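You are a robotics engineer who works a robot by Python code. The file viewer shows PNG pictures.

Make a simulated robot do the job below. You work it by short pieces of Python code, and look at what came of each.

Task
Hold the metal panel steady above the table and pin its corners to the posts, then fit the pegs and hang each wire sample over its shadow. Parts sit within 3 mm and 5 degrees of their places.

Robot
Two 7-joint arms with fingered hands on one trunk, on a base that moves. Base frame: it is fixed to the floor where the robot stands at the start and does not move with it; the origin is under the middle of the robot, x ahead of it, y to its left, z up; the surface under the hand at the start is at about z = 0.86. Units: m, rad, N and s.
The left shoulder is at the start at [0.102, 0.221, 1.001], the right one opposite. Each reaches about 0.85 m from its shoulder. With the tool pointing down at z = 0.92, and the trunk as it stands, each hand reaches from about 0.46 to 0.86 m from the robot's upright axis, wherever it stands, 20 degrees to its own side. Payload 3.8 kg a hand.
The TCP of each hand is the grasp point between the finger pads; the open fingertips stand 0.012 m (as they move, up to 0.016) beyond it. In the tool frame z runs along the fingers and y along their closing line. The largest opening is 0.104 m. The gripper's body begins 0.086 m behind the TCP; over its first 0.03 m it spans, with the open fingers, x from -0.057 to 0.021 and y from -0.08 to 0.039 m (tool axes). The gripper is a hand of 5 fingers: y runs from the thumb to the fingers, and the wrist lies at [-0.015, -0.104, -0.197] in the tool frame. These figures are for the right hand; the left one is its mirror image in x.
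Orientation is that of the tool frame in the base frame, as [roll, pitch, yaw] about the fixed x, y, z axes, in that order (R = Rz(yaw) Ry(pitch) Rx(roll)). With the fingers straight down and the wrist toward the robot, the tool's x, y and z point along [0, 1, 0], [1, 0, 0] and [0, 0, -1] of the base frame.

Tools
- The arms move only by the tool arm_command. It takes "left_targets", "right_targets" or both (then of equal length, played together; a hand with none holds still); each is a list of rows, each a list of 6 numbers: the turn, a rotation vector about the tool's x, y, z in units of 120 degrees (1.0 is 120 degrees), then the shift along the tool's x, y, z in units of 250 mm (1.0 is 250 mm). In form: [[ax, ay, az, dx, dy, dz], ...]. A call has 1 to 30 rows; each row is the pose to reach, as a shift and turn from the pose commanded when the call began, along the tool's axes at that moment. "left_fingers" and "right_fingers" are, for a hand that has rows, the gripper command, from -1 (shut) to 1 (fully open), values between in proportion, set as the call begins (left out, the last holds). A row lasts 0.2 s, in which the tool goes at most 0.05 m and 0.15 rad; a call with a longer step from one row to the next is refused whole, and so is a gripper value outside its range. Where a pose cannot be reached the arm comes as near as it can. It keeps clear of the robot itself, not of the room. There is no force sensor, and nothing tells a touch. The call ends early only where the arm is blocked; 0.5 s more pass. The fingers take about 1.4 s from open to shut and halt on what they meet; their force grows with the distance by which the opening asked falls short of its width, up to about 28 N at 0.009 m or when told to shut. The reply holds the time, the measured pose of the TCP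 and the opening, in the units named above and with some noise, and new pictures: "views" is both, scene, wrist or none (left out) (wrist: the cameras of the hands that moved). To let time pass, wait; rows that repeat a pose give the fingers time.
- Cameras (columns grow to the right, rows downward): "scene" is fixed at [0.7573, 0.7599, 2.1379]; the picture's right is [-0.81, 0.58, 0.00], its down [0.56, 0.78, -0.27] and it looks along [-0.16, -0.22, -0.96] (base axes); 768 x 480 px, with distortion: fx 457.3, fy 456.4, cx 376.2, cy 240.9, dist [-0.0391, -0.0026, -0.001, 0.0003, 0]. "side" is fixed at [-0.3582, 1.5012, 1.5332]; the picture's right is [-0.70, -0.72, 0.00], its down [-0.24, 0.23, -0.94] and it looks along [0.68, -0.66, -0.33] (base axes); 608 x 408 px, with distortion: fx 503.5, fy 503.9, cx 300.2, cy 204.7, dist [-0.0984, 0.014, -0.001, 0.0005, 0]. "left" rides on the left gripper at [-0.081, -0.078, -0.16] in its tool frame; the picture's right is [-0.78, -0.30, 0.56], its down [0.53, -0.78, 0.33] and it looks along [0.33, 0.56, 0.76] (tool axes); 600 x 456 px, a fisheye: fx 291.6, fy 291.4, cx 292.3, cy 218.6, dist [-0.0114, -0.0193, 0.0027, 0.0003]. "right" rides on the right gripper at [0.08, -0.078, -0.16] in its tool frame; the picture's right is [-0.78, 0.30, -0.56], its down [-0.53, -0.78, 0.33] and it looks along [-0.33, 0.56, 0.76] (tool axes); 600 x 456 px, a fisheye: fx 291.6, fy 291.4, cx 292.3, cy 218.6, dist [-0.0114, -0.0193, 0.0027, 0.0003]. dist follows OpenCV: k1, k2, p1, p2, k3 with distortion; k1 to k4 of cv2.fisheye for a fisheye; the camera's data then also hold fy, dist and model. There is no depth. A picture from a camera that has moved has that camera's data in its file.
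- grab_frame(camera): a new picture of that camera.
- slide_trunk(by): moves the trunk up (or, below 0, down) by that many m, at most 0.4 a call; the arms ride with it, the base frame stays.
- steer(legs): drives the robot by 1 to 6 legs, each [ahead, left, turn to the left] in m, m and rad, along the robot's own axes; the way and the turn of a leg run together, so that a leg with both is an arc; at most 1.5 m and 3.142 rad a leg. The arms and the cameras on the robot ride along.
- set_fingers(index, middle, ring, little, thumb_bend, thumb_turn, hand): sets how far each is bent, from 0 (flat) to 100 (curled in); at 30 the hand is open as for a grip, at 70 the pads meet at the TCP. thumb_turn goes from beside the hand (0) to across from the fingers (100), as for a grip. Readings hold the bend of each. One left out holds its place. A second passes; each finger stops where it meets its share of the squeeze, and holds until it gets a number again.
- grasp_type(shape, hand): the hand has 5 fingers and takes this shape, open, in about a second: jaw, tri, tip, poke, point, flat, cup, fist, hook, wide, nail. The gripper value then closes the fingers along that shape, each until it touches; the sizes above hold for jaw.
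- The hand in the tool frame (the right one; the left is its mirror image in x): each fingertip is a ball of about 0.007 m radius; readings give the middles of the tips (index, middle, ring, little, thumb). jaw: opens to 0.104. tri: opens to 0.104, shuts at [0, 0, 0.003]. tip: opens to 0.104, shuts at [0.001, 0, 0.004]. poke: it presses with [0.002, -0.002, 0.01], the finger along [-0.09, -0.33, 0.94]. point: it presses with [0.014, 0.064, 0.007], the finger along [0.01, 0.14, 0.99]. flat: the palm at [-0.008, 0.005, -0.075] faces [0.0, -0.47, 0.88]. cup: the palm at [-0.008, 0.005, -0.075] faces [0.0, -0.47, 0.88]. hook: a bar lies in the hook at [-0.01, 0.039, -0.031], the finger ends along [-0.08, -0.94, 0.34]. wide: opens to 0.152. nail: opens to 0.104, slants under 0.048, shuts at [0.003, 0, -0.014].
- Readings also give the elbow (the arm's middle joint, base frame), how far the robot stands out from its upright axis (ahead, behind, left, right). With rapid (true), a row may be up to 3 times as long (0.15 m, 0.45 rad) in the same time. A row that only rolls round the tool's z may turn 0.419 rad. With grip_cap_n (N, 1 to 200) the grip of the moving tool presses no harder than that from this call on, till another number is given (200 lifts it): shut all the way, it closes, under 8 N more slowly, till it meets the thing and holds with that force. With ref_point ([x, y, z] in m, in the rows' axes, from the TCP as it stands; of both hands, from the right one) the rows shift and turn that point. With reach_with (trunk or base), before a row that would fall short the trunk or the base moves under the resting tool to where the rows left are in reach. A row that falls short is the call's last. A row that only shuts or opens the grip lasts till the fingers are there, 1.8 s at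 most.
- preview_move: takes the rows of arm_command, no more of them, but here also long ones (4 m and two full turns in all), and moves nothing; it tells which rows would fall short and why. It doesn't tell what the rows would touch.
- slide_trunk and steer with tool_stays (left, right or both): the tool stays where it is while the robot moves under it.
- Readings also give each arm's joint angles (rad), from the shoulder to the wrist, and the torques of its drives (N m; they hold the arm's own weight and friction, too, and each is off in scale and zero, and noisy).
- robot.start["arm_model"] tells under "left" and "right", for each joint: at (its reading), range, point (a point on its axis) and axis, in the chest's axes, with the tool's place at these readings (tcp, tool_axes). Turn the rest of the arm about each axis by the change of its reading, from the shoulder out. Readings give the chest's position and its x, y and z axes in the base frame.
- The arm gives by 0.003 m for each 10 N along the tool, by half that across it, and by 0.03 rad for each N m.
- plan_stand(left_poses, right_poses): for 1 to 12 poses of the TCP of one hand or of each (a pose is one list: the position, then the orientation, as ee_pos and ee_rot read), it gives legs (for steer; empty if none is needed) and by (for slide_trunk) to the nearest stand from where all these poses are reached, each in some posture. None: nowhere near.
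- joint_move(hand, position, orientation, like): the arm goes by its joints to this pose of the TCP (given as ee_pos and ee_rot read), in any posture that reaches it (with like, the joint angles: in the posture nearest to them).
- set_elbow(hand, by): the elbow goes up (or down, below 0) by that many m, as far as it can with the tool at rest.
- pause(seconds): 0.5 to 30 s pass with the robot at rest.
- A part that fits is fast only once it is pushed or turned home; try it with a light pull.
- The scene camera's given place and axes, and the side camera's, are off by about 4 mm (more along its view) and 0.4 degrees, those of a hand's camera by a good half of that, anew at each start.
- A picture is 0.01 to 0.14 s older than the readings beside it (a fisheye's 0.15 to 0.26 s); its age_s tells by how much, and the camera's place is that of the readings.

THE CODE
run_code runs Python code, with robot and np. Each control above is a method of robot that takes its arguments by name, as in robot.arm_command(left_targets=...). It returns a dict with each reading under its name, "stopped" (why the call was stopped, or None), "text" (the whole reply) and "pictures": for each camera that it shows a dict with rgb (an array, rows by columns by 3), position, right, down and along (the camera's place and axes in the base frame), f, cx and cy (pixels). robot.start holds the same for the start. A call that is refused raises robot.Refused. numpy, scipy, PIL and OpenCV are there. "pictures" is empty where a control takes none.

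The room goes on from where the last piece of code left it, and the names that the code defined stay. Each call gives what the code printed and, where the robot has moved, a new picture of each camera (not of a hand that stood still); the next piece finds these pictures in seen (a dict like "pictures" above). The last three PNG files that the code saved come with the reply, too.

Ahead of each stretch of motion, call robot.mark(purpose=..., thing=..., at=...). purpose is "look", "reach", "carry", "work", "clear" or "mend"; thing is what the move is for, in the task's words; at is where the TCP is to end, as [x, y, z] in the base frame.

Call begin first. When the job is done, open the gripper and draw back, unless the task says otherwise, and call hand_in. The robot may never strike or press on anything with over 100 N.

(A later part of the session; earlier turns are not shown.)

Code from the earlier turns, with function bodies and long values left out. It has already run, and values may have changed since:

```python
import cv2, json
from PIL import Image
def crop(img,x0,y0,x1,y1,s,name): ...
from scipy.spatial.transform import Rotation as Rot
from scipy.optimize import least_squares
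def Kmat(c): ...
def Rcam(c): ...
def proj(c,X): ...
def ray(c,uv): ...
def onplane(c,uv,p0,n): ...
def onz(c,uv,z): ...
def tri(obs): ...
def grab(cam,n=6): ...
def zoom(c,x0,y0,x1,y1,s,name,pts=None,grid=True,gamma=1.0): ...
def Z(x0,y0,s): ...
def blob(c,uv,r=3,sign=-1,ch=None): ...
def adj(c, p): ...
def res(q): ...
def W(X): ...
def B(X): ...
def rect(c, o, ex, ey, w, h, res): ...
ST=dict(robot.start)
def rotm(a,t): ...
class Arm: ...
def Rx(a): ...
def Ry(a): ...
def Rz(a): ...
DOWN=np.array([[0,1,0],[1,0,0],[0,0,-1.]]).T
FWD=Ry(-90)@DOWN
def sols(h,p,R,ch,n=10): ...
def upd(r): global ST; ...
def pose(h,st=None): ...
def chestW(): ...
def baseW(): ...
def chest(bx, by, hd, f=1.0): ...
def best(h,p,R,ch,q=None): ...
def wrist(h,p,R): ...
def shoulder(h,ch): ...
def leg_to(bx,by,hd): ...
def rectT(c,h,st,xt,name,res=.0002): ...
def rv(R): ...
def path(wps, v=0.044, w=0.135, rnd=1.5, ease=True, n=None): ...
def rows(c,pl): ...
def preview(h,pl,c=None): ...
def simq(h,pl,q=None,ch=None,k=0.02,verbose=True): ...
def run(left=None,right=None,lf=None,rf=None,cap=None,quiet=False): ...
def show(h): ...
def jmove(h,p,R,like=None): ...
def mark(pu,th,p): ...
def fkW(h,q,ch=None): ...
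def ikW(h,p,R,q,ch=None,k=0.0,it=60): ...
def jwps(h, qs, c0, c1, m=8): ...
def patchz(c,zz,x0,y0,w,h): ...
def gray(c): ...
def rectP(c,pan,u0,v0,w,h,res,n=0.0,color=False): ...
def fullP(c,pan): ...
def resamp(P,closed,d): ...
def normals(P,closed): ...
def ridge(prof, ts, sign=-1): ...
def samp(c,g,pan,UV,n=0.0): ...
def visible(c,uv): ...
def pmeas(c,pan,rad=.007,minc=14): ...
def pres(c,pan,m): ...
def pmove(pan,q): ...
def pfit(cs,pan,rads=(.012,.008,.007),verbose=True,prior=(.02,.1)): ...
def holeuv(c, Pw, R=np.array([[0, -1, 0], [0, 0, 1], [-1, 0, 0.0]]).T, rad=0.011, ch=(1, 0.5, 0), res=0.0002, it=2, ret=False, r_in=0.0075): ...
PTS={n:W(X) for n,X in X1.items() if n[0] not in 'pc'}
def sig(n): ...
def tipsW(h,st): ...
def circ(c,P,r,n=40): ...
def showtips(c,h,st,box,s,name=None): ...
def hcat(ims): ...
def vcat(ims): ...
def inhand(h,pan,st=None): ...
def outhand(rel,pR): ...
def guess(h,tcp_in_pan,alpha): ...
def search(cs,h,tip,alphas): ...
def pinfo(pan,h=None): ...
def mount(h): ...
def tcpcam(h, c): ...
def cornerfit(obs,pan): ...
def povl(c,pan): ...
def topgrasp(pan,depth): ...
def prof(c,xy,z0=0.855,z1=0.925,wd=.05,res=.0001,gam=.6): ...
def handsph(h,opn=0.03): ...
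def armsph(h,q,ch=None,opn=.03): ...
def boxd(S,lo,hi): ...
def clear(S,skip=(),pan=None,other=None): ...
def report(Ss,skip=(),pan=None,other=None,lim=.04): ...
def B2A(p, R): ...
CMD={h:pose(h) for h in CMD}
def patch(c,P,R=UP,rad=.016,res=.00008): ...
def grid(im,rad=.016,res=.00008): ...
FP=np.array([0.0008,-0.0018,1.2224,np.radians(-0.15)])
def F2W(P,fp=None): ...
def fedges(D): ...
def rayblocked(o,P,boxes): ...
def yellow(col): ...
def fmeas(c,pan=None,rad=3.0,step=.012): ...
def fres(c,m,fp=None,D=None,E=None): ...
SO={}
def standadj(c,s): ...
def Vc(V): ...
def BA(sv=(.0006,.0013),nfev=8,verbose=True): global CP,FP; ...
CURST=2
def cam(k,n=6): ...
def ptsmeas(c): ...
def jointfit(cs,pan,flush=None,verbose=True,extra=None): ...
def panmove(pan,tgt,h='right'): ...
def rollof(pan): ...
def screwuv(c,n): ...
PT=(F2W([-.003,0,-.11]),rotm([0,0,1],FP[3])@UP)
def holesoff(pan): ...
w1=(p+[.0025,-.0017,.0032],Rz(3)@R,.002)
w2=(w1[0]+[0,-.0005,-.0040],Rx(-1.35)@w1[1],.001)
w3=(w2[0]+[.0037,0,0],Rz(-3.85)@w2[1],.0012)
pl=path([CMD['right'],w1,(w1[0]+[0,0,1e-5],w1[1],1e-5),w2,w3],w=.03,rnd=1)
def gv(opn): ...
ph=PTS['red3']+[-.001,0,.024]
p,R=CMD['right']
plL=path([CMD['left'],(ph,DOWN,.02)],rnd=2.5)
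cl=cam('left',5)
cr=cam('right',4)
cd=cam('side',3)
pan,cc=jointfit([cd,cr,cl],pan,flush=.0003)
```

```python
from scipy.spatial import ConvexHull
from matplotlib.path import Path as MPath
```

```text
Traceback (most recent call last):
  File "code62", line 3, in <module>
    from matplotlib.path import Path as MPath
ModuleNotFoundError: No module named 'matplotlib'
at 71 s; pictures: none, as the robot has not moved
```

```python
from scipy.spatial import ConvexHull
PIN=[[(0,.011),(.0145,.011),(.016,.0095)]]
PEGP=[[(0,.008),(.012,.008)],[(.012,.0027),(.030,.0027)],[(.030,.0045),(.034,.0045)]]
def basis(a):
    a=np.array(a,float); a/=np.linalg.norm(a); e1=np.cross(a,[.3,.8,.5]); e1/=np.linalg.norm(e1); return np.array([e1,np.cross(a,e1),a]).T
def outline(c,prof,p,Rb,sp=1.5):
    t=np.linspace(0,2*np.pi,72,endpoint=False); secs=[]
    for sec in prof:
        L=np.concatenate([np.c_[r*np.cos(t),r*np.sin(t),np.full(72,z)] for z,r in sec]); uv=proj(c,B(p+L@Rb.T)); h=ConvexHull(uv).vertices
        Lh=np.r_[L[h],L[h[:1]]]; U=np.r_[uv[h],uv[h[:1]]]; s=np.r_[0,np.cumsum(np.linalg.norm(np.diff(U,axis=0),axis=1))]
        ss=np.arange(0,s[-1],sp); Ls=np.stack([np.interp(ss,s,Lh[:,j]) for j in range(3)],1); Us=proj(c,B(p+Ls@Rb.T))
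        T=np.roll(Us,-1,0)-np.roll(Us,1,0); T/=np.linalg.norm(T,axis=1)[:,None]
        secs.append((Ls,Us,np.c_[T[:,1],-T[:,0]],uv[h].astype(np.float32)))
    out=[]
    for i,(Ls,Us,N,_) in enumerate(secs):
        for l,u,n in zip(Ls,Us,N):
            if all(cv2.pointPolygonTest(secs[j][3],(float(u[0]+1.5*n[0]),float(u[1]+1.5*n[1])),True)<-1.0 for j in range(len(secs)) if j!=i): out.append(np.r_[l,u,n,i])
    return np.array(out)
def occl(c,Pw,S):
    if S is None: return np.zeros(len(Pw),bool)
    o=W(c['position']); d=Pw-o; L=np.linalg.norm(d,axis=1); d=d/L[:,None]
    t=(S[None,:,:3]-o)@np.ones(3)*0+np.einsum('ij,kj->ik',d,S[:,:3]-o)
    dist=np.sqrt(np.maximum(((S[:,:3]-o)**2).sum(1)[None]-t**2,0))
    return ((dist<S[None,:,3])&(t<L[:,None]+.004)).any(1)
def fingersph(h,pR,st=None,pad=.001):
    st=st or ST; T=np.array(st[h+'_fingertips']); s=1 if h=='right' else -1; L=[]
    for i in (0,1):
        for k in (0,.33,.66,1,1.5,2): L.append(np.r_[T[i]+k*np.array([0,.006,-.016]),.0068+.001*k+pad])
    for k in (0,.33,.66,1,1.4,1.8): L.append(np.r_[T[4]+k*np.array([0,-.009,-.022]),.0075+.0018*k+pad])
    L.append([0,T[4][1]*.25-.030,-.053,.0135]); L=np.array(L); return np.c_[pR[0]+L[:,:3]@pR[1].T,L[:,3]]
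def likeness(col,kind):
    s=col.sum(-1)+15
    return (col[...,0]-col[...,1])/s if kind=='red' else (col[...,2]-col[...,0])/s
def omeas(c,prof,p,Rb,kind,rad=3.5,S=None):
    O=outline(c,prof,p,Rb); img=(c['rgbf'] if 'rgbf' in c else c['rgb']).astype(np.float32); ts=np.linspace(-rad,rad,29)
    O=O[~occl(c,p+O[:,:3]@Rb.T,S)&visible(c,O[:,3:5])]; out=[]
    if not len(O): return np.zeros((0,8))
    g=O[:,None,3:5]+ts[None,:,None]*O[:,None,5:7]; pr=cv2.remap(img,g[...,0].astype(np.float32),g[...,1].astype(np.float32),cv2.INTER_CUBIC)
    lk=likeness(pr,kind)
    for o,a,l in zip(O,pr,lk):
        i=int(np.argmax(l[:14])); 
        if l[i]-l[-2:].mean()<(.12 if kind=='red' else .10): continue
        j=i+int(np.argmax(l[i:]<(l[i]+l[-2:].mean())/2)); k=int(round(2.0/(ts[1]-ts[0]))); i0=max(j-k,0); i1=min(j+k,28)
        dv=a[i1]-a[i0]; t=(a[i0:i1+1]-a[i0])@dv/(dv@dv+1e-6); gr=np.clip(np.diff(t),0,None); gr=np.clip(gr-.25*gr.max(),0,None)
        if gr.sum()<=0: continue
        off=gr@((ts[i0:i1]+ts[i0+1:i1+1])/2)/gr.sum()
        if abs(off)<rad-.7: out.append(np.r_[o[:3],o[3:5]+off*o[5:7],o[5:]])
    return np.array(out).reshape(-1,8)
def ores(c,m,p,Rb): return ((m[:,3:5]-proj(c,B(p+m[:,:3]@Rb.T)))*m[:,5:7]).sum(1)
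def ofit(cs,prof,p,a,kind,sig_p,sig_a=1e-4,Ss=None,rads=(5,3.5,3),grow=True):
    # sig_p: 3 sigmas in the object's axes (x,y lateral, z axial)
    p0=np.array(p,float); R0=basis(a); q=np.zeros(5+len(cs)); Ss=Ss or [None]*len(cs)
    def un(q): return p0+R0@q[:3],R0@Rot.from_rotvec([q[3],q[4],0]).as_matrix()
    for rad in rads:
        ms=[omeas(c,prof,*un(q),kind,rad,S) for c,S in zip(cs,Ss)]
        f=lambda q:np.concatenate([(ores(c,m,*un(q))-q[5+i])/.35 for i,(c,m) in enumerate(zip(cs,ms)) if len(m)]+[q[:3]/sig_p,q[3:5]/sig_a,q[5:]/(.3 if grow else .01)])
        s=least_squares(f,q,loss='soft_l1',x_scale=np.r_[[1e-3]*3,.02,.02,[1]*len(cs)]); q=s.x
    p,Rb=un(q); info='n %s rms %s grow %s'%([len(m) for m in ms],[round(float(np.std(ores(c,m,p,Rb))),2) if len(m) else 0 for c,m in zip(cs,ms)],np.round(q[5:],2))
    return p,Rb[:,2],ms,info
def tcpW(c):
    p,R=tcpcam(c['name'],c); s=SO.get(CURST,np.zeros(3)); T=rotm([0,0,1],s[2]); return T@p+[s[0],s[1],0],T@R
ZR=0.8895; ZB=0.8748
S=fingersph('left',tcpW(cl)); pts=[]
for i in range(4):
    p,a,ms,info=ofit([cl],PIN,np.r_[PTS['red%d'%i][:2],ZR],[0,0,1],'red',np.array([.005,.005,1e-5]),Ss=[S]); print(i,np.round(p,4),info); pts.append(ms[0][:,3:5])
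for i in range(1,7):
    p,a,ms,info=ofit([cl],PEGP,np.r_[PTS['blue%d'%i][:2],ZB],[0,0,1],'blue',np.array([.005,.005,1e-5]),Ss=[S]); print(i,np.round(p,4),info); pts.append(ms[0][:,3:5])
print(np.round(tcpW(cl)[0],4))
zoom(cl,280,120,590,390,4.5,'a.png',np.concatenate(pts))
```

```text
0 [-0.2027 -0.0578  0.8895] n [69] rms [0.2] grow [0.84]
1 [-0.2027  0.002   0.8895] n [73] rms [0.28] grow [0.83]
2 [-0.2024  0.062   0.8895] n [73] rms [0.23] grow [0.84]
3 [-0.2022  0.1219  0.8895] n [69] rms [0.2] grow [0.73]
1 [-0.2576 -0.0581  0.8748] n [62] rms [0.38] grow [0.03]
2 [-0.2572 -0.0132  0.8748] n [56] rms [0.28] grow [0.14]
3 [-0.2569  0.0321  0.8748] n [56] rms [0.25] grow [0.05]
4 [-0.2567  0.0777  0.8748] n [54] rms [0.28] grow [0.02]
5 [-0.2568  0.1224  0.8748] n [60] rms [0.45] grow [0.07]
6 [-0.2567  0.1673  0.8748] n [62] rms [0.35] grow [0.04]
[-0.2014  0.1229  0.9299]
at 71 s; pictures: a.png
```

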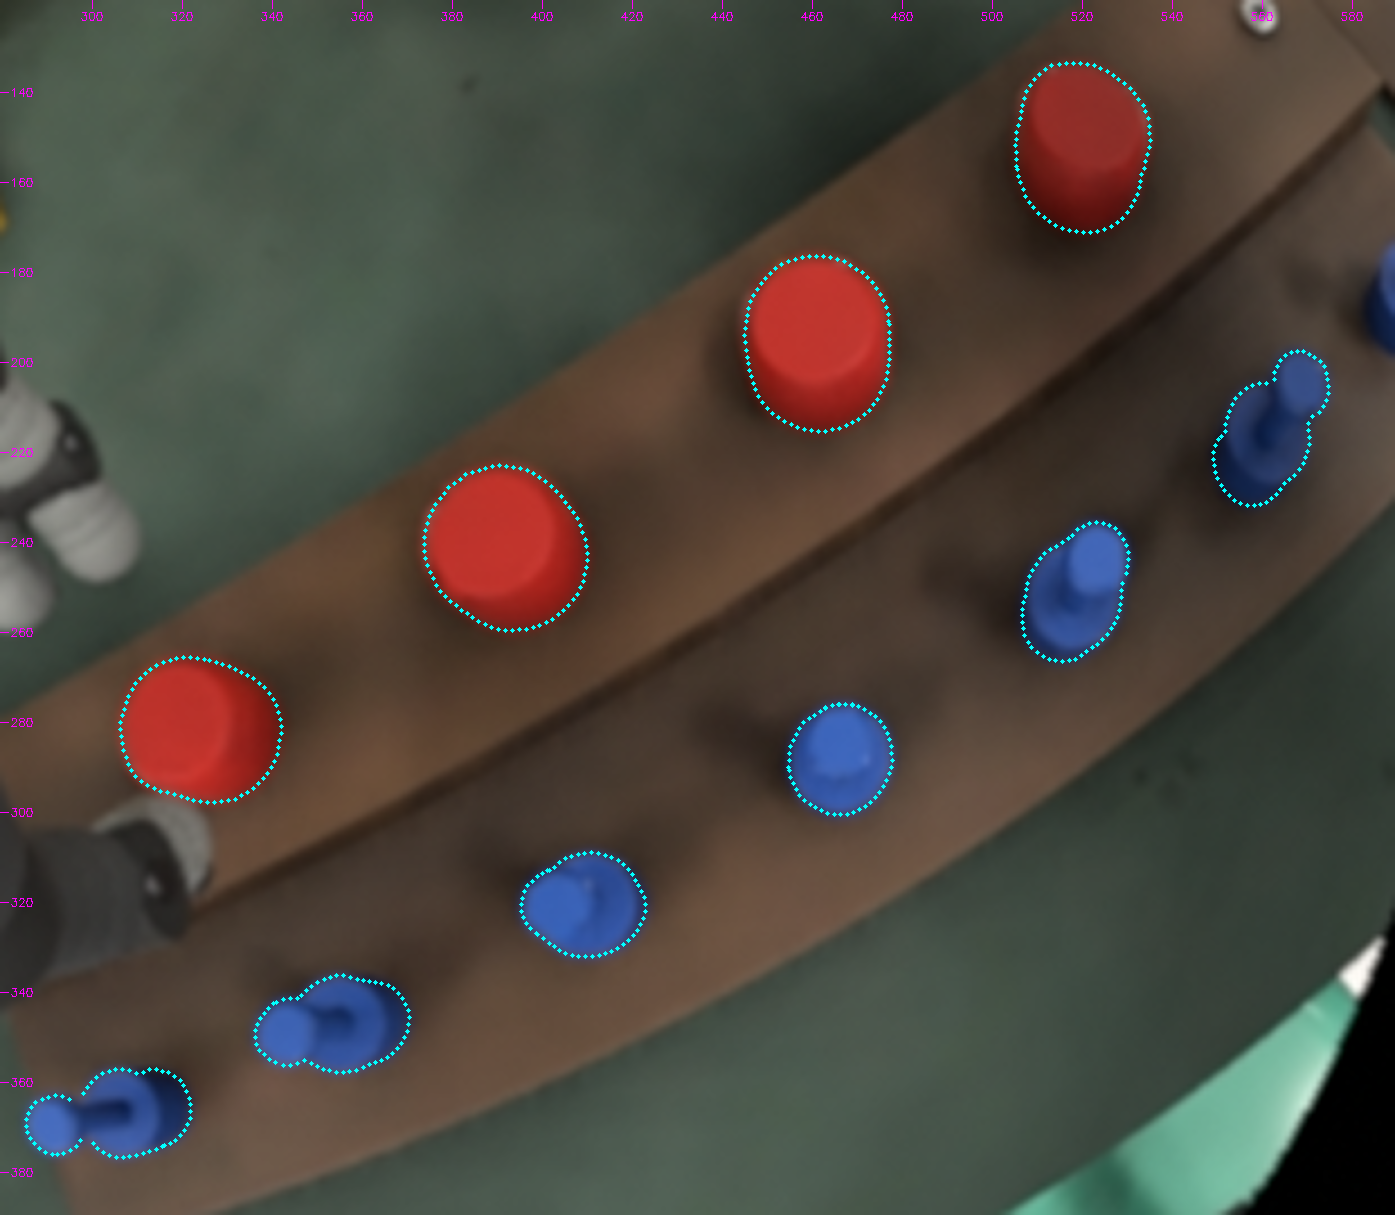

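```python
PIN=[[(0,.0117),(.0148,.0117),(.016,.0105)]]
pp,_,_,info=ofit([cl],PIN,np.r_[PTS['red3'][:2],ZR],[0,0,1],'red',np.array([.005,.005,1e-5]),Ss=[S]); print(info)
want=np.array([pp[0]-.001,pp[1],ZR+.0138]); tg=CMD['left'][0]+want-tcpW(cl)[0]; print(tg)
r=run(left=path([CMD['left'],(tg+[0,0,.012],DOWN,.012),(tg,DOWN,.008)]))
cl=cam('left',3); T=tcpW(cl); S=fingersph('left',T)
pp,_,_,info=ofit([cl],PIN,pp,[0,0,1],'red',np.array([.005,.005,1e-5]),Ss=[S]); print(info,'pin in tool',np.round(T[1].T@(pp-T[0])*1e3,1))
```

```text
n [73] rms [0.21] grow [-0.14]
[-0.2057739   0.1221031   0.90239499]
["left joints allow a turn about the tool's z of: [4.014, -1.222]"]
left p [-0.2049  0.1213  0.902 ] dp [ 0.9 -0.8 -0.4] dr [-0.06 -0.03 -0.  ] open 0.0392 q [ 0.19  0.25 -0.49  2.09 -0.03 -1.53  0.54] el [-0.56  0.3   0.97]
n [81] rms [0.31] grow [-0.15] pin in tool [ 0.1 -0.5 14.1]
at 72 s; pictures: scene, left, side
```

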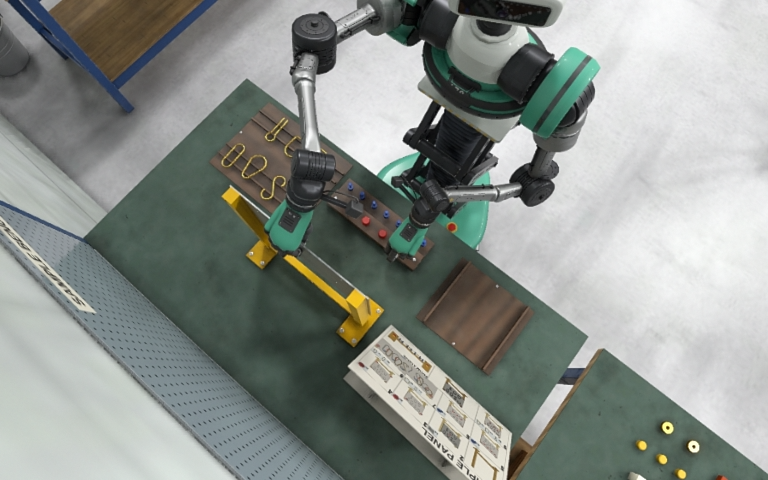

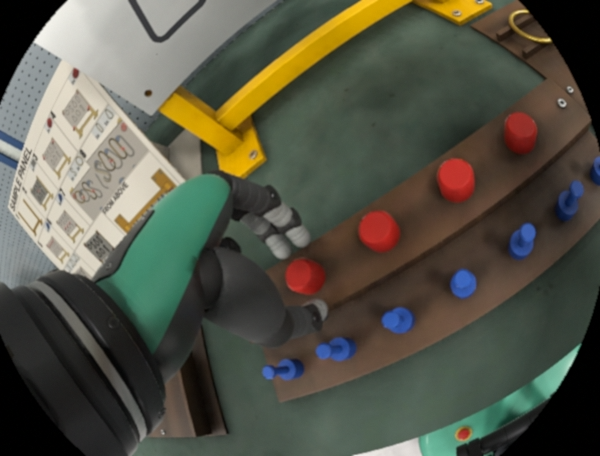

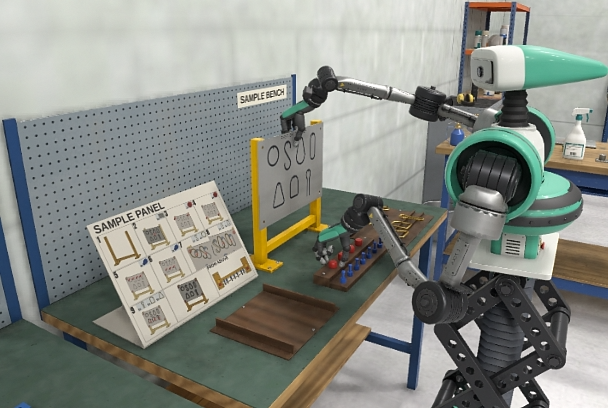

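```python
r=run(left=[CMD['left']],lf=-1)
print(ST['clock'],ST['left_fingertips'],ST['left_bend'])
cl=cam('left',3); T=tcpW(cl); S=fingersph('left',T)
pp,aa,ms,info=ofit([cl],PIN,pp,[0,0,1],'red',np.array([.005,.005,1e-5]),Ss=[S]); print(info,'pin in tool',np.round(T[1].T@(pp-T[0])*1e3,1))
zoom(cl,260,220,350,320,8,'a.png',ms[0][:,3:5])
def holeW(u,v,pan=None):
    pan=pan or PT; return pan[0]+pan[1]@[u,v,0]
RF=rotm([0,0,1],FP[3])@FWD
SR=armsph('right',np.array(ST['right_joint angles']),opn=0)
for roll in (-45,-20,0,25):
    Rt=Rx(roll)@RF; pt=holeW(-.17,.11)-Rt[:,2]*(.014+.042)
    p0=CMD['left'][0]
    pl=path([CMD['left'],(p0+[0,0,.042],DOWN,.02),(pt+[-.03,0,-.01],Rt),(pt,Rt,.02)])
    o=simq('left',pl,verbose=False); print(roll,len(pl),np.round(o[-1,:7],2),'min|j6| %.2f'%np.abs(o[:,5]).min(),'maxstep %.2f'%np.abs(np.diff(o[:,:7],axis=0)).max(),'m %.2f'%o[:,12].min())
    report([armsph('left',q[:7]) for q in o[3:]],pan=PT,other=SR)
```

```text
["left joints allow a turn about the tool's z of: [4.014, -1.222]"]
left p [-0.2049  0.1212  0.9021] dp [ 0.8 -0.9 -0.3] dr [-0.11 -0.03 -0.  ] open 0.0166 q [ 0.19  0.25 -0.49  2.09 -0.03 -1.53  0.54] el [-0.56  0.3   0.97]
73.4 [[-0.0086, 0.013, 0.0047], [0.0087, 0.0154, 0.0041], [0.0251, -0.0074, -0.0566], [0.036, -0.0079, -0.0626], [-0.001, -0.0174, 0.0024]] [65.0, 64.0, 96.0, 97.0, 63.0, 100.0]
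n [48] rms [0.23] grow [-0.06] pin in tool [ 0.2 -1.4 14.2]
-45 19 [ 0.37  0.03 -0.44  1.9  -1.48 -0.88  2.04] min|j6| 0.81 maxstep 0.18 m 0.17
clear: {}
-20 18 [ 0.34  0.17 -0.4   1.93 -1.57 -0.64  1.88] min|j6| 0.59 maxstep 0.25 m 0.17
clear: {}
0 17 [ 0.3   0.23 -0.33  1.96 -1.65 -0.38  1.74] min|j6| 0.34 maxstep 0.36 m 0.16
clear: {}
25 18 [ 0.29  0.26 -0.21  1.99 -1.07 -0.03  0.88] min|j6| 0.03 maxstep 0.21 m 0.16
clear: {}
at 73 s; pictures: scene, left, side, a.png
```

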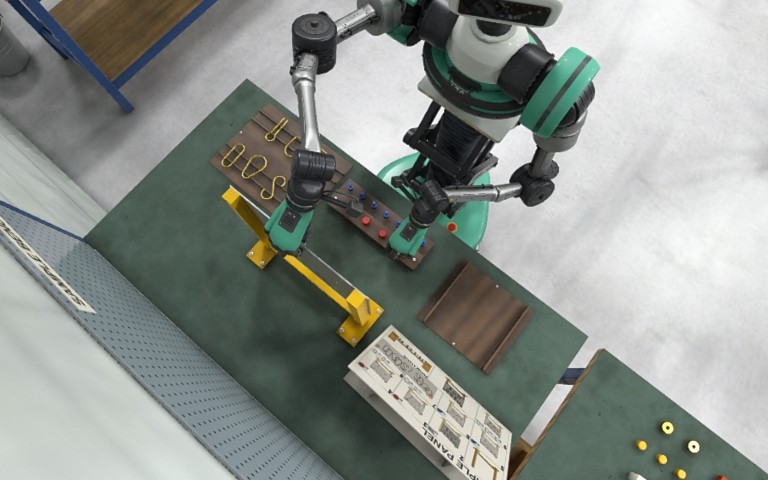

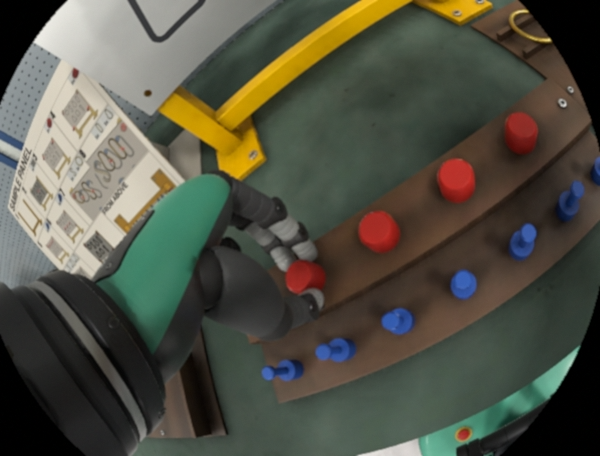

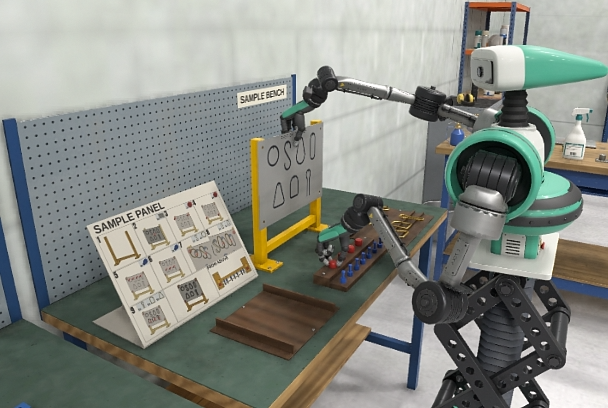

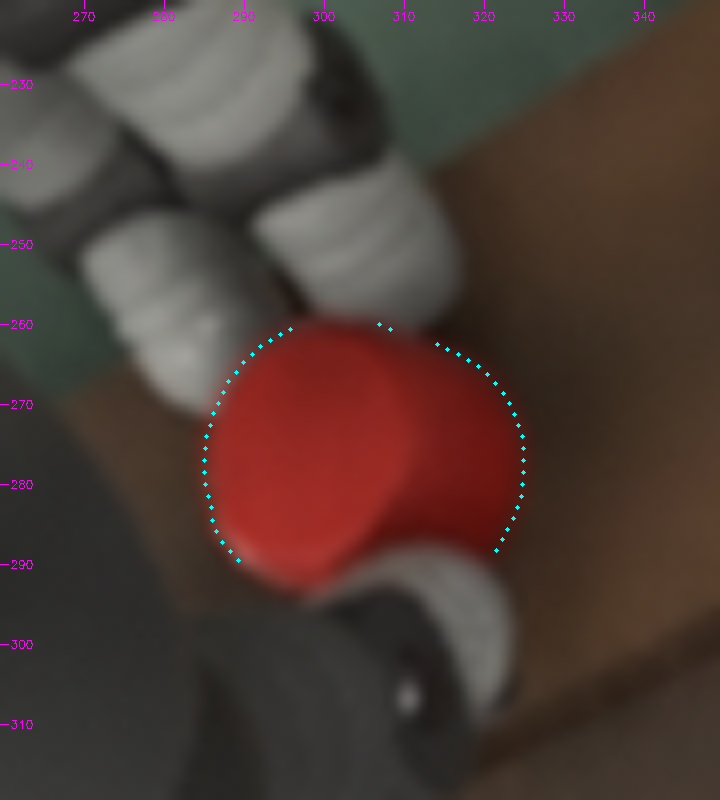

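```python
Rt=Rx(-20)@RF; pt=holeW(-.17,.11)-Rt[:,2]*(.014+.040)
p0=CMD['left'][0]
pl=path([CMD['left'],(p0+[0,0,.042],DOWN,.014),(pt+[-.03,0,-.01],Rt),(pt,Rt,.015)],rnd=1.2); preview('left',pl)
mark('carry','pin',holeW(-.17,.11)-Rt[:,2]*.014)
r=run(left=pl)
print(ST['left_fingertips'])
cl=cam('left',6); cr=cam('right',6); cd=cam('side',3)
pan,cc=jointfit([cd,cr,cl],pan,flush=.0003)
a=zoom(cl,265,220,385,320,7,None,proj(cl,B([holeW(-.17,.11,pan)]))); b=zoom(cr,10,50,130,170,6,None)
Image.fromarray(hcat([a,b])).save('a.png')
```

```text
every row is in reach
left fingertips at the last pose, as now bent (base frame): [[0.655, 0.609, 1.238], [0.65, 0.626, 1.234], [0.589, 0.617, 1.207], [0.581, 0.625, 1.203], [0.655, 0.606, 1.207]]
["left joints allow a turn about the tool's z of: [5.76, -0.873]"]
left p [-0.055   0.1682  1.223 ] dp [-0.7  0.   1.4] dr [0.4  0.01 0.11] open 0.0134 q [ 0.37  0.22 -0.45  1.92 -1.53 -0.69  1.87] el [-0.51  0.3   0.98]
[[-0.0091, 0.0107, 0.0027], [0.0115, 0.0141, 0.0038], [0.0247, -0.0041, -0.0658], [0.0369, -0.0063, -0.0713], [0.0011, -0.015, 0.0017]]
  side pan 103 0.14 frame 207 0.15 [ 0.  -0.   0.   0.1 -0.1 -0.1]
  right pan 210 0.14 frame 91 0.32 [-1.5  0.6 -0.6 -0.3  3.3 -3.1]
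  left pan 84 0.14 frame 0 0.00 [-1.1  0.1 -0.7  1.1  0.2  1.6]
  holes off (right,up,out) mm: {'TL': [0.2, 0.9, 0.4], 'TR': [0.2, -2.3, 0.1], 'BL': [-1.9, 0.9, 0.4], 'BR': [-1.9, -2.3, 0.1]}
at 78 s; pictures: scene, left, side, a.png
```

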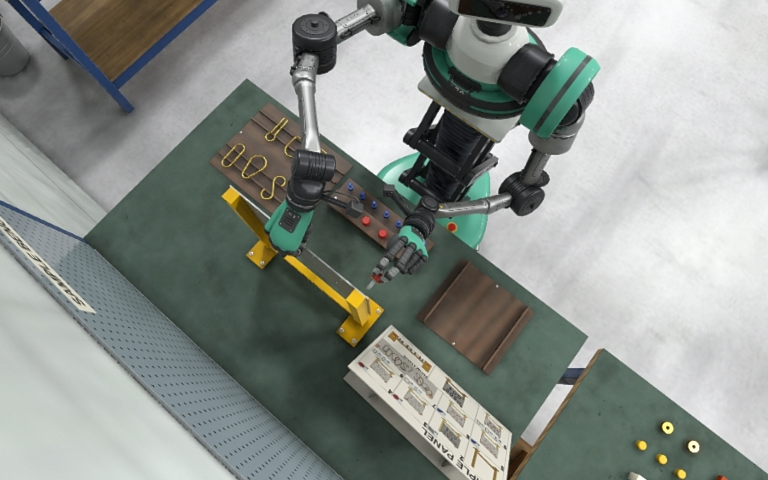

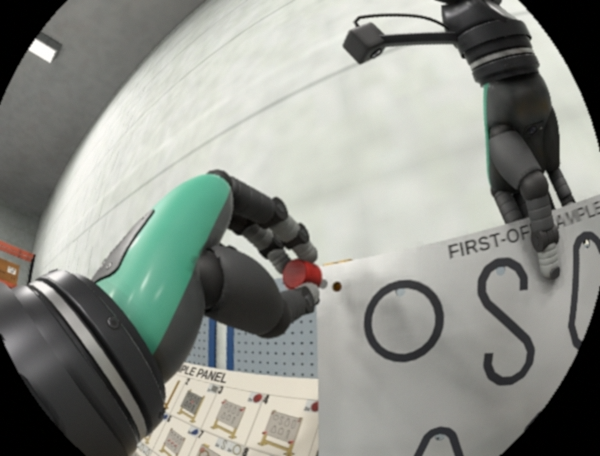

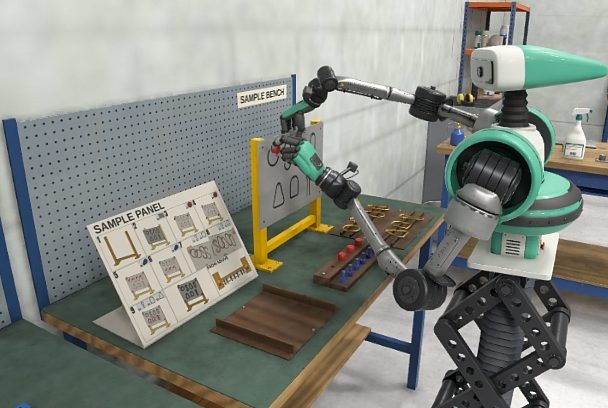

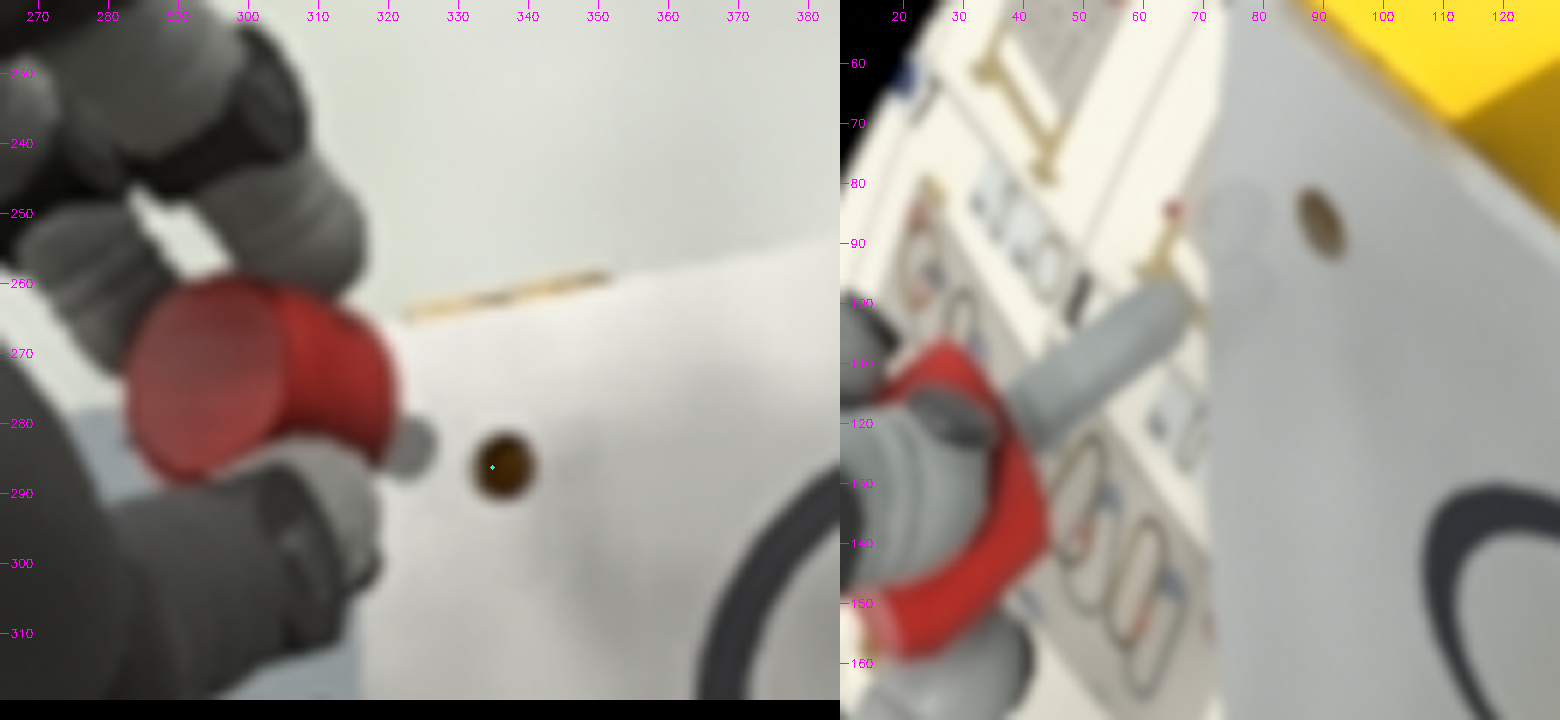

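```python
def gmeas(c,O,rad=3.0,minc=18):
    # plain edges along outline normals
    img=(c['rgbf'] if 'rgbf' in c else c['rgb']).astype(np.float32); ts=np.linspace(-rad,rad,25); out=[]
    if not len(O): return np.zeros((0,8))
    g=O[:,None,3:5]+ts[None,:,None]*O[:,None,5:7]; pr=cv2.remap(img,g[...,0].astype(np.float32),g[...,1].astype(np.float32),cv2.INTER_CUBIC)
    for o,a in zip(O,pr):
        if np.abs(likeness(a[:4],'red')).max()>.09 or likeness(a,'red').max()>.12: continue
        gr=np.linalg.norm(np.diff(a,axis=0),axis=1); j=int(np.argmax(gr))
        if j<2 or j>21 or np.linalg.norm(a[min(j+6,24)]-a[max(j-5,0)])<minc*1.7: continue
        wv=np.clip(gr-.45*gr[j],0,None); wv[:max(j-5,0)]=0; wv[j+6:]=0; off=wv@((ts[1:]+ts[:-1])/2)/wv.sum()
        out.append(np.r_[o[:3],o[3:5]+off*o[5:7],o[5:]])
    return np.array(out).reshape(-1,8)
def pinprof(L=.025,r=.004,ch=.0012): return [PIN[0],[(0,r),(-L+ch,r),(-L,r-ch)]]
def pinfit(cs,p,a,Ss,prof,sig_p=np.array([.004,.004,.004]),sig_a=.1,rads=(5,3.5,3,3),kind='red',nh=1):
    p0=np.array(p,float); R0=basis(a); q=np.zeros(5+len(cs))
    def un(q): return p0+R0@q[:3],R0@Rot.from_rotvec([q[3],q[4],0]).as_matrix()
    for rad in rads:
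        ms=[]
        for c,S in zip(cs,Ss):
            pp,Rb=un(q); m=omeas(c,prof,pp,Rb,kind,rad,S); m=m[m[:,7]<nh]
            O=outline(c,prof,pp,Rb,1.0); O=O[O[:,7]>=nh]; O=O[~occl(c,pp+O[:,:3]@Rb.T,S)&visible(c,O[:,3:5])] if len(O) else O
            ms.append(np.r_[m,gmeas(c,O,min(rad,3.5))])
        f=lambda q:np.concatenate([(ores(c,m,*un(q))-q[5+i]*(m[:,7]<nh))/.35 for i,(c,m) in enumerate(zip(cs,ms)) if len(m)]+[q[:3]/sig_p,q[3:5]/sig_a,q[5:]/.3])
        s=least_squares(f,q,loss='soft_l1',x_scale=np.r_[[1e-3]*3,.02,.02,[1]*len(cs)]); q=s.x
    p,Rb=un(q); print('  n',[(int((m[:,7]<nh).sum()),int((m[:,7]>=nh).sum())) for m in ms],'rms',[round(float(np.std(ores(c,m,p,Rb))),2) if len(m) else 0 for c,m in zip(cs,ms)],'grow',np.round(q[5:],2))
    return p,Rb[:,2],ms
cD,cR,cL=cc
tip,e=tri([(cL,(322.4,283.3)),(cR,Z(10,50,6)(1170-840,296))]); tip=W(tip); print('tip',np.round(PT[1].T@(tip-holeW(-.17,.11,pan))*1e3,1),e)
T=tcpW(cl); S=fingersph('left',T)
p_=T[0]+T[1]@[0,0,.013]; a_=(p_-tip)/np.linalg.norm(p_-tip); print(np.linalg.norm(p_-tip))
for L in (.022,.025,.028):
    pp,aa,ms=pinfit([cL,cR],tip+a_*L,a_,[S,S],pinprof(L))
    print(L,'head',np.round(PT[1].T@(pp-holeW(-.17,.11,pan))*1e3,1),'tip',np.round(PT[1].T@(pp-aa*L-holeW(-.17,.11,pan))*1e3,1),'axis',np.round(np.degrees(PT[1].T@aa)[:2],1),'in tool',np.round(T[1].T@(pp-T[0])*1e3,1))
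    if L==.025:
        a=zoom(cL,275,245,345,305,12,None,np.r_[outline(cL,pinprof(L),pp,basis(aa))[:,3:5],proj(cL,B([holeW(-.17,.11,pan)]))]); b=zoom(cR,10,75,100,165,9,None,np.r_[outline(cR,pinprof(L),pp,basis(aa))[:,3:5],proj(cR,B([holeW(-.17,.11,pan)]))])
Image.fromarray(hcat([a,b])).save('a.png')
```

```text
tip [-3.8  0.6 16.7] [[0.1, 0.0], [-0.1, -0.0]]
0.023662568046045714
  n [(25, 19), (46, 65)] rms [0.41, 0.88] grow [-0.13 -0.27]
0.022 head [-3.5  0.4 39.4] tip [-2.8  0.3 17.4] axis [-1.6  0.4] in tool [ 3.1  0.5 13.7]
  n [(26, 20), (47, 75)] rms [0.4, 0.8] grow [-0.37 -0.07]
0.025 head [-3.3  0.8 40.3] tip [-3.4 -0.4 15.3] axis [0.3 2.7] in tool [ 2.8  0.8 12.8]
  n [(30, 20), (26, 80)] rms [0.69, 1.03] grow [-0.67 -0.59]
0.028 head [-2.6  1.1 42.5] tip [-3.9 -0.4 14.6] axis [2.8 2.9] in tool [ 2.1  0.8 10.6]
at 78 s; pictures: a.png
```

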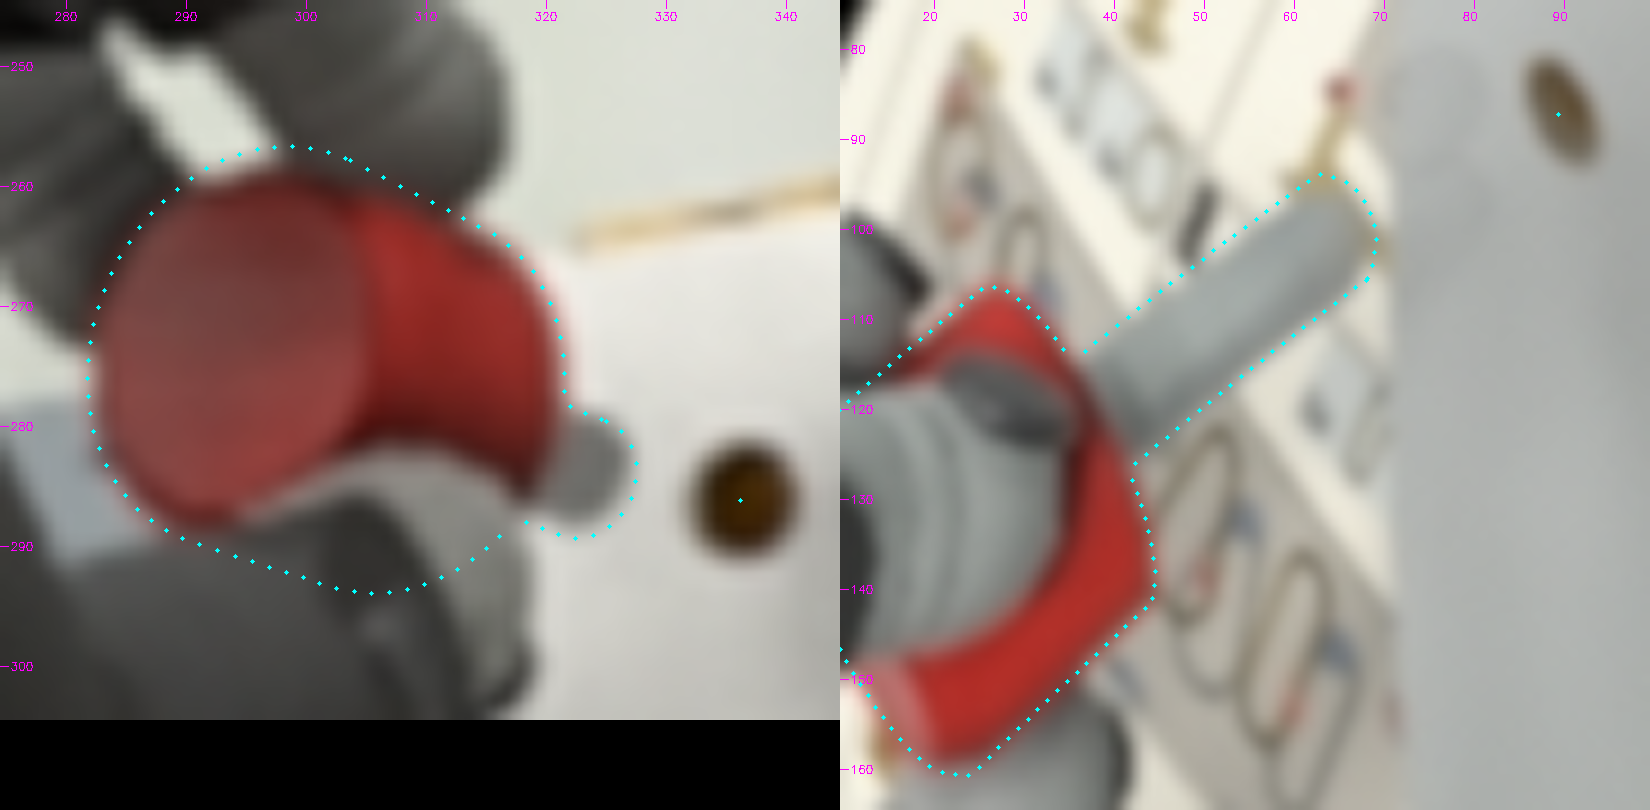

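```python
def lin(c):
    d=dict(c); d['rgbf']=255*(c['rgbf']/255)**1.0; return d
best=[]
for rh in (.011,.0115):
  for hh in (.016,.018):
    for rs in (.003,.0035):
        for L in (.023,.025):
            prof_=[[(0,rh),(hh-.001,rh),(hh,rh-.001)],[(0,rs),(-L+.0015,rs),(-L,rs-.0012)]]
            import io,contextlib
            with contextlib.redirect_stdout(io.StringIO()): p_,a_,ms=pinfit([cL,cR],holeW(-.17,.11,pan)+PT[1]@[-.0033,.0006,.040],PT[1][:,2],[S,S],prof_,rads=(3.5,3))
            e=np.concatenate([ores(c,m,p_,basis(a_)) for c,m in zip((cL,cR),ms)])
            best.append((np.mean(np.minimum(np.abs(e),1.2)),rh,hh,rs,L,p_,a_,prof_))
best.sort(key=lambda b:b[0])
for e,rh,hh,rs,L,pp,aa,_ in best[:6]: print(round(e,2),rh,hh,rs,L,'head',np.round(PT[1].T@(pp-holeW(-.17,.11,pan))*1e3,1),'tip',np.round(PT[1].T@(pp-aa*L-holeW(-.17,.11,pan))*1e3,1),'axis',np.round(np.degrees(PT[1].T@aa)[:2],1),'in tool',np.round(T[1].T@(pp-T[0])*1e3,1))
e,rh,hh,rs,L,pp,aa,prof_=best[0]
a=zoom(cL,275,245,345,305,10,None,np.r_[outline(cL,prof_,pp,basis(aa))[:,3:5]]); b=zoom(cR,10,75,100,165,7,None,np.r_[outline(cR,prof_,pp,basis(aa))[:,3:5]])
d=patch(cL,holeW(-.17,.11,pan),PT[1],rad=.008,res=.00004); d=(255*(d/255.)**.5).astype(np.uint8)
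Image.fromarray(hcat([a,b,d])).save('a.png'); print(PT[1].T@(W(cL['position'])-holeW(-.17,.11)))
```

```text
0.38 0.0115 0.016 0.0035 0.023 head [-3.3  0.5 39.5] tip [-2.6  0.2 16.6] axis [-1.9  0.9] in tool [ 2.9  0.6 13.5]
0.42 0.0115 0.016 0.0035 0.025 head [-3.2  0.9 40.2] tip [-3.  -0.1 15.2] axis [-0.4  2.2] in tool [ 2.7  0.9 12.9]
0.49 0.0115 0.016 0.003 0.023 head [-3.1  0.6 39.7] tip [-1.9 -0.  16.8] axis [-3.   1.5] in tool [ 2.7  0.6 13.4]
0.51 0.0115 0.018 0.0035 0.025 head [-3.   1.  40.1] tip [-3.1 -0.  15.1] axis [0.2 2.3] in tool [ 2.5  0.9 13. ]
0.52 0.011 0.018 0.0035 0.023 head [-3.   0.6 39.4] tip [-2.6  0.3 16.4] axis [-1.1  0.8] in tool [ 2.6  0.6 13.7]
0.54 0.011 0.018 0.003 0.023 head [-2.8  0.7 39.6] tip [-1.9  0.1 16.6] axis [-2.2  1.3] in tool [ 2.4  0.5 13.5]
[ 0.10266268 -0.04418408  0.21599896]
at 78 s; pictures: a.png
```

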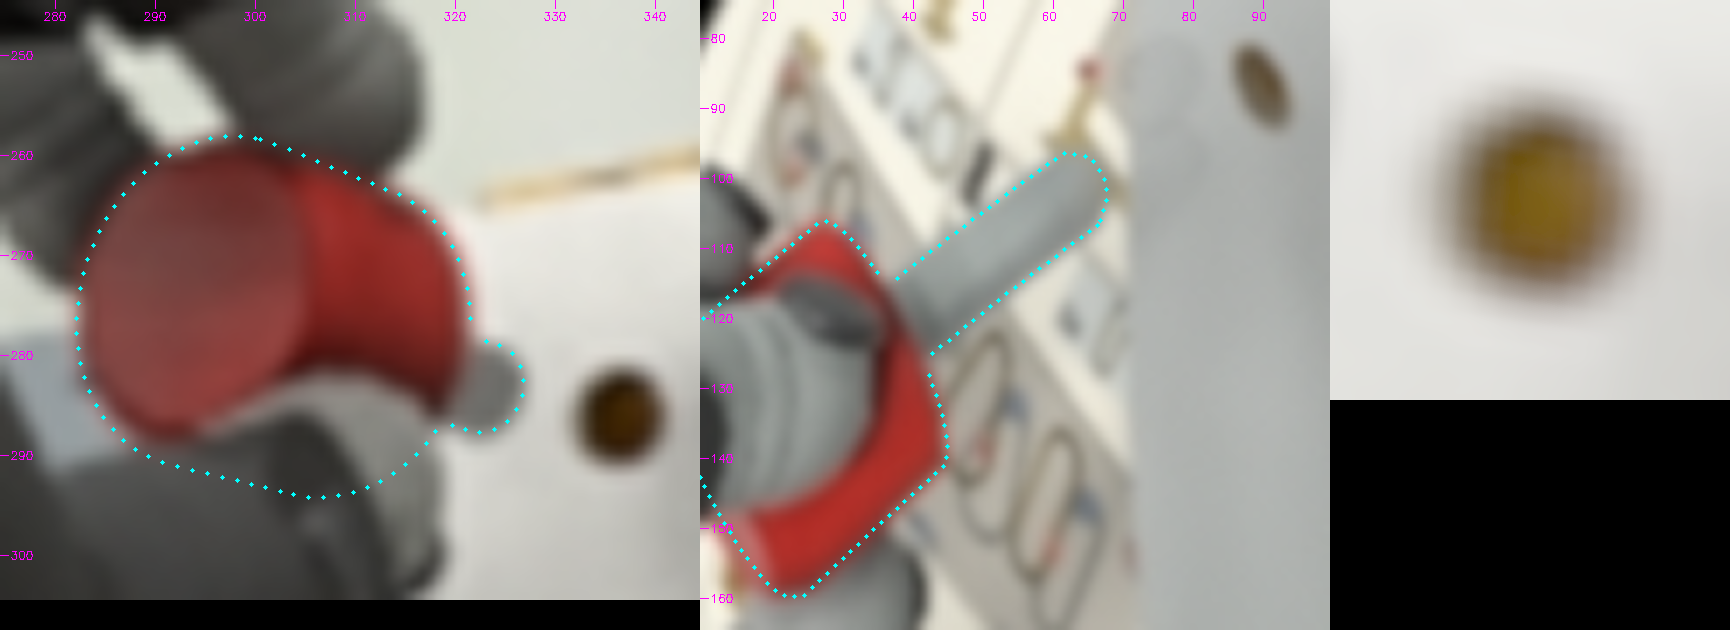

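```python
LP=.0238
PINF=[[(0,.0115),(.015,.0115),(.016,.0105)],[(0,.0035),(-LP+.0015,.0035),(-LP,.0023)]]
N_=PT[1]
def pinrep(pp,aa,hole,T,L=None):
    L=L or LP
    print('  head',np.round(N_.T@(pp-hole)*1e3,1),'tip',np.round(N_.T@(pp-aa*L-hole)*1e3,1),'axis',np.round(np.degrees(N_.T@aa)[:2],1),'in tool',np.round(T[1].T@(pp-T[0])*1e3,1),np.round(np.degrees(T[1].T@-aa)[:2],1))
hole=holeW(-.17,.11,pan)
pp,aa,ms=pinfit([cL,cR],hole+N_@[-.0033,.0006,.040],N_[:,2],[S,S],PINF,rads=(3.5,3)); pinrep(pp,aa,hole,tcpW(cl))
def aimmove(h,pp,aa,L,target,gain=1.0,rg=1.0):
    # new commanded pose that brings the part's tip to target and its axis to the panel's normal
    p,R=CMD[h]; dR=Rot.from_rotvec(np.cross(aa,N_[:,2])*rg).as_matrix(); tip=pp-aa*L
    return target+dR@(p-tip),dR@R
tg=aimmove('left',pp,aa,LP,hole+N_@[0,-.0004,.004],rg=.7)
d=tg[0]-CMD['left'][0]; p_prev=pp+d
r=run(left=path([CMD['left'],(tg[0],tg[1],.004)]))
cl=cam('left',5); cr=cam('right',5)
pan,(cR,cL)=jointfit([cr,cl],pan,flush=.0003); hole=holeW(-.17,.11,pan)
T=tcpW(cl); S=fingersph('left',T)
pp,aa,ms=pinfit([cL,cR],p_prev,N_[:,2],[S,S],PINF); pinrep(pp,aa,hole,T)
a=zoom(cL,275,245,345,305,10,None,np.r_[outline(cL,PINF,pp,basis(aa))[:,3:5]]); b=zoom(cR,25,65,115,155,7,None,np.r_[outline(cR,PINF,pp,basis(aa))[:,3:5]])
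Image.fromarray(hcat([a,b])).save('a.png')
```

```text
n [(26, 19), (45, 63)] rms [0.31, 0.51] grow [-0.1   0.03]
  head [-3.3  0.6 39.7] tip [-2.8  0.1 15.9] axis [-1.3  1.2] in tool [ 2.9  0.6 13.4] [-1.  -1.7]
["left joints allow a turn about the tool's z of: [5.76, -0.873]"]
left p [-0.0433  0.1652  1.2223] dp [-1.1  0.4  1.8] dr [-0.22 -0.1   0.09] open 0.0135 q [ 0.41  0.2  -0.46  1.86 -1.58 -0.72  1.93] el [-0.5   0.29  0.98]
  right pan 211 0.14 frame 92 0.36 [-1.3  0.3 -0.4 -1.1  2.6 -2.6]
  left pan 77 0.15 frame 0 0.00 [-1.6  0.8  1.6  1.  -0.4  2.5]
  holes off (right,up,out) mm: {'TL': [0.0, 0.7, 0.0], 'TR': [0.0, -2.5, -0.1], 'BL': [-2.1, 0.8, 0.1], 'BR': [-2.1, -2.5, -0.0]}
  n [(25, 11), (47, 60)] rms [0.67, 0.35] grow [-0.15 -0.  ]
  head [-1.4  0.8 26. ] tip [-1.   0.6  2.2] axis [-0.9  0.3] in tool [ 4.5  1.6 15. ] [-1.3 -1.9]
at 79 s; pictures: scene, left, side, a.png
```

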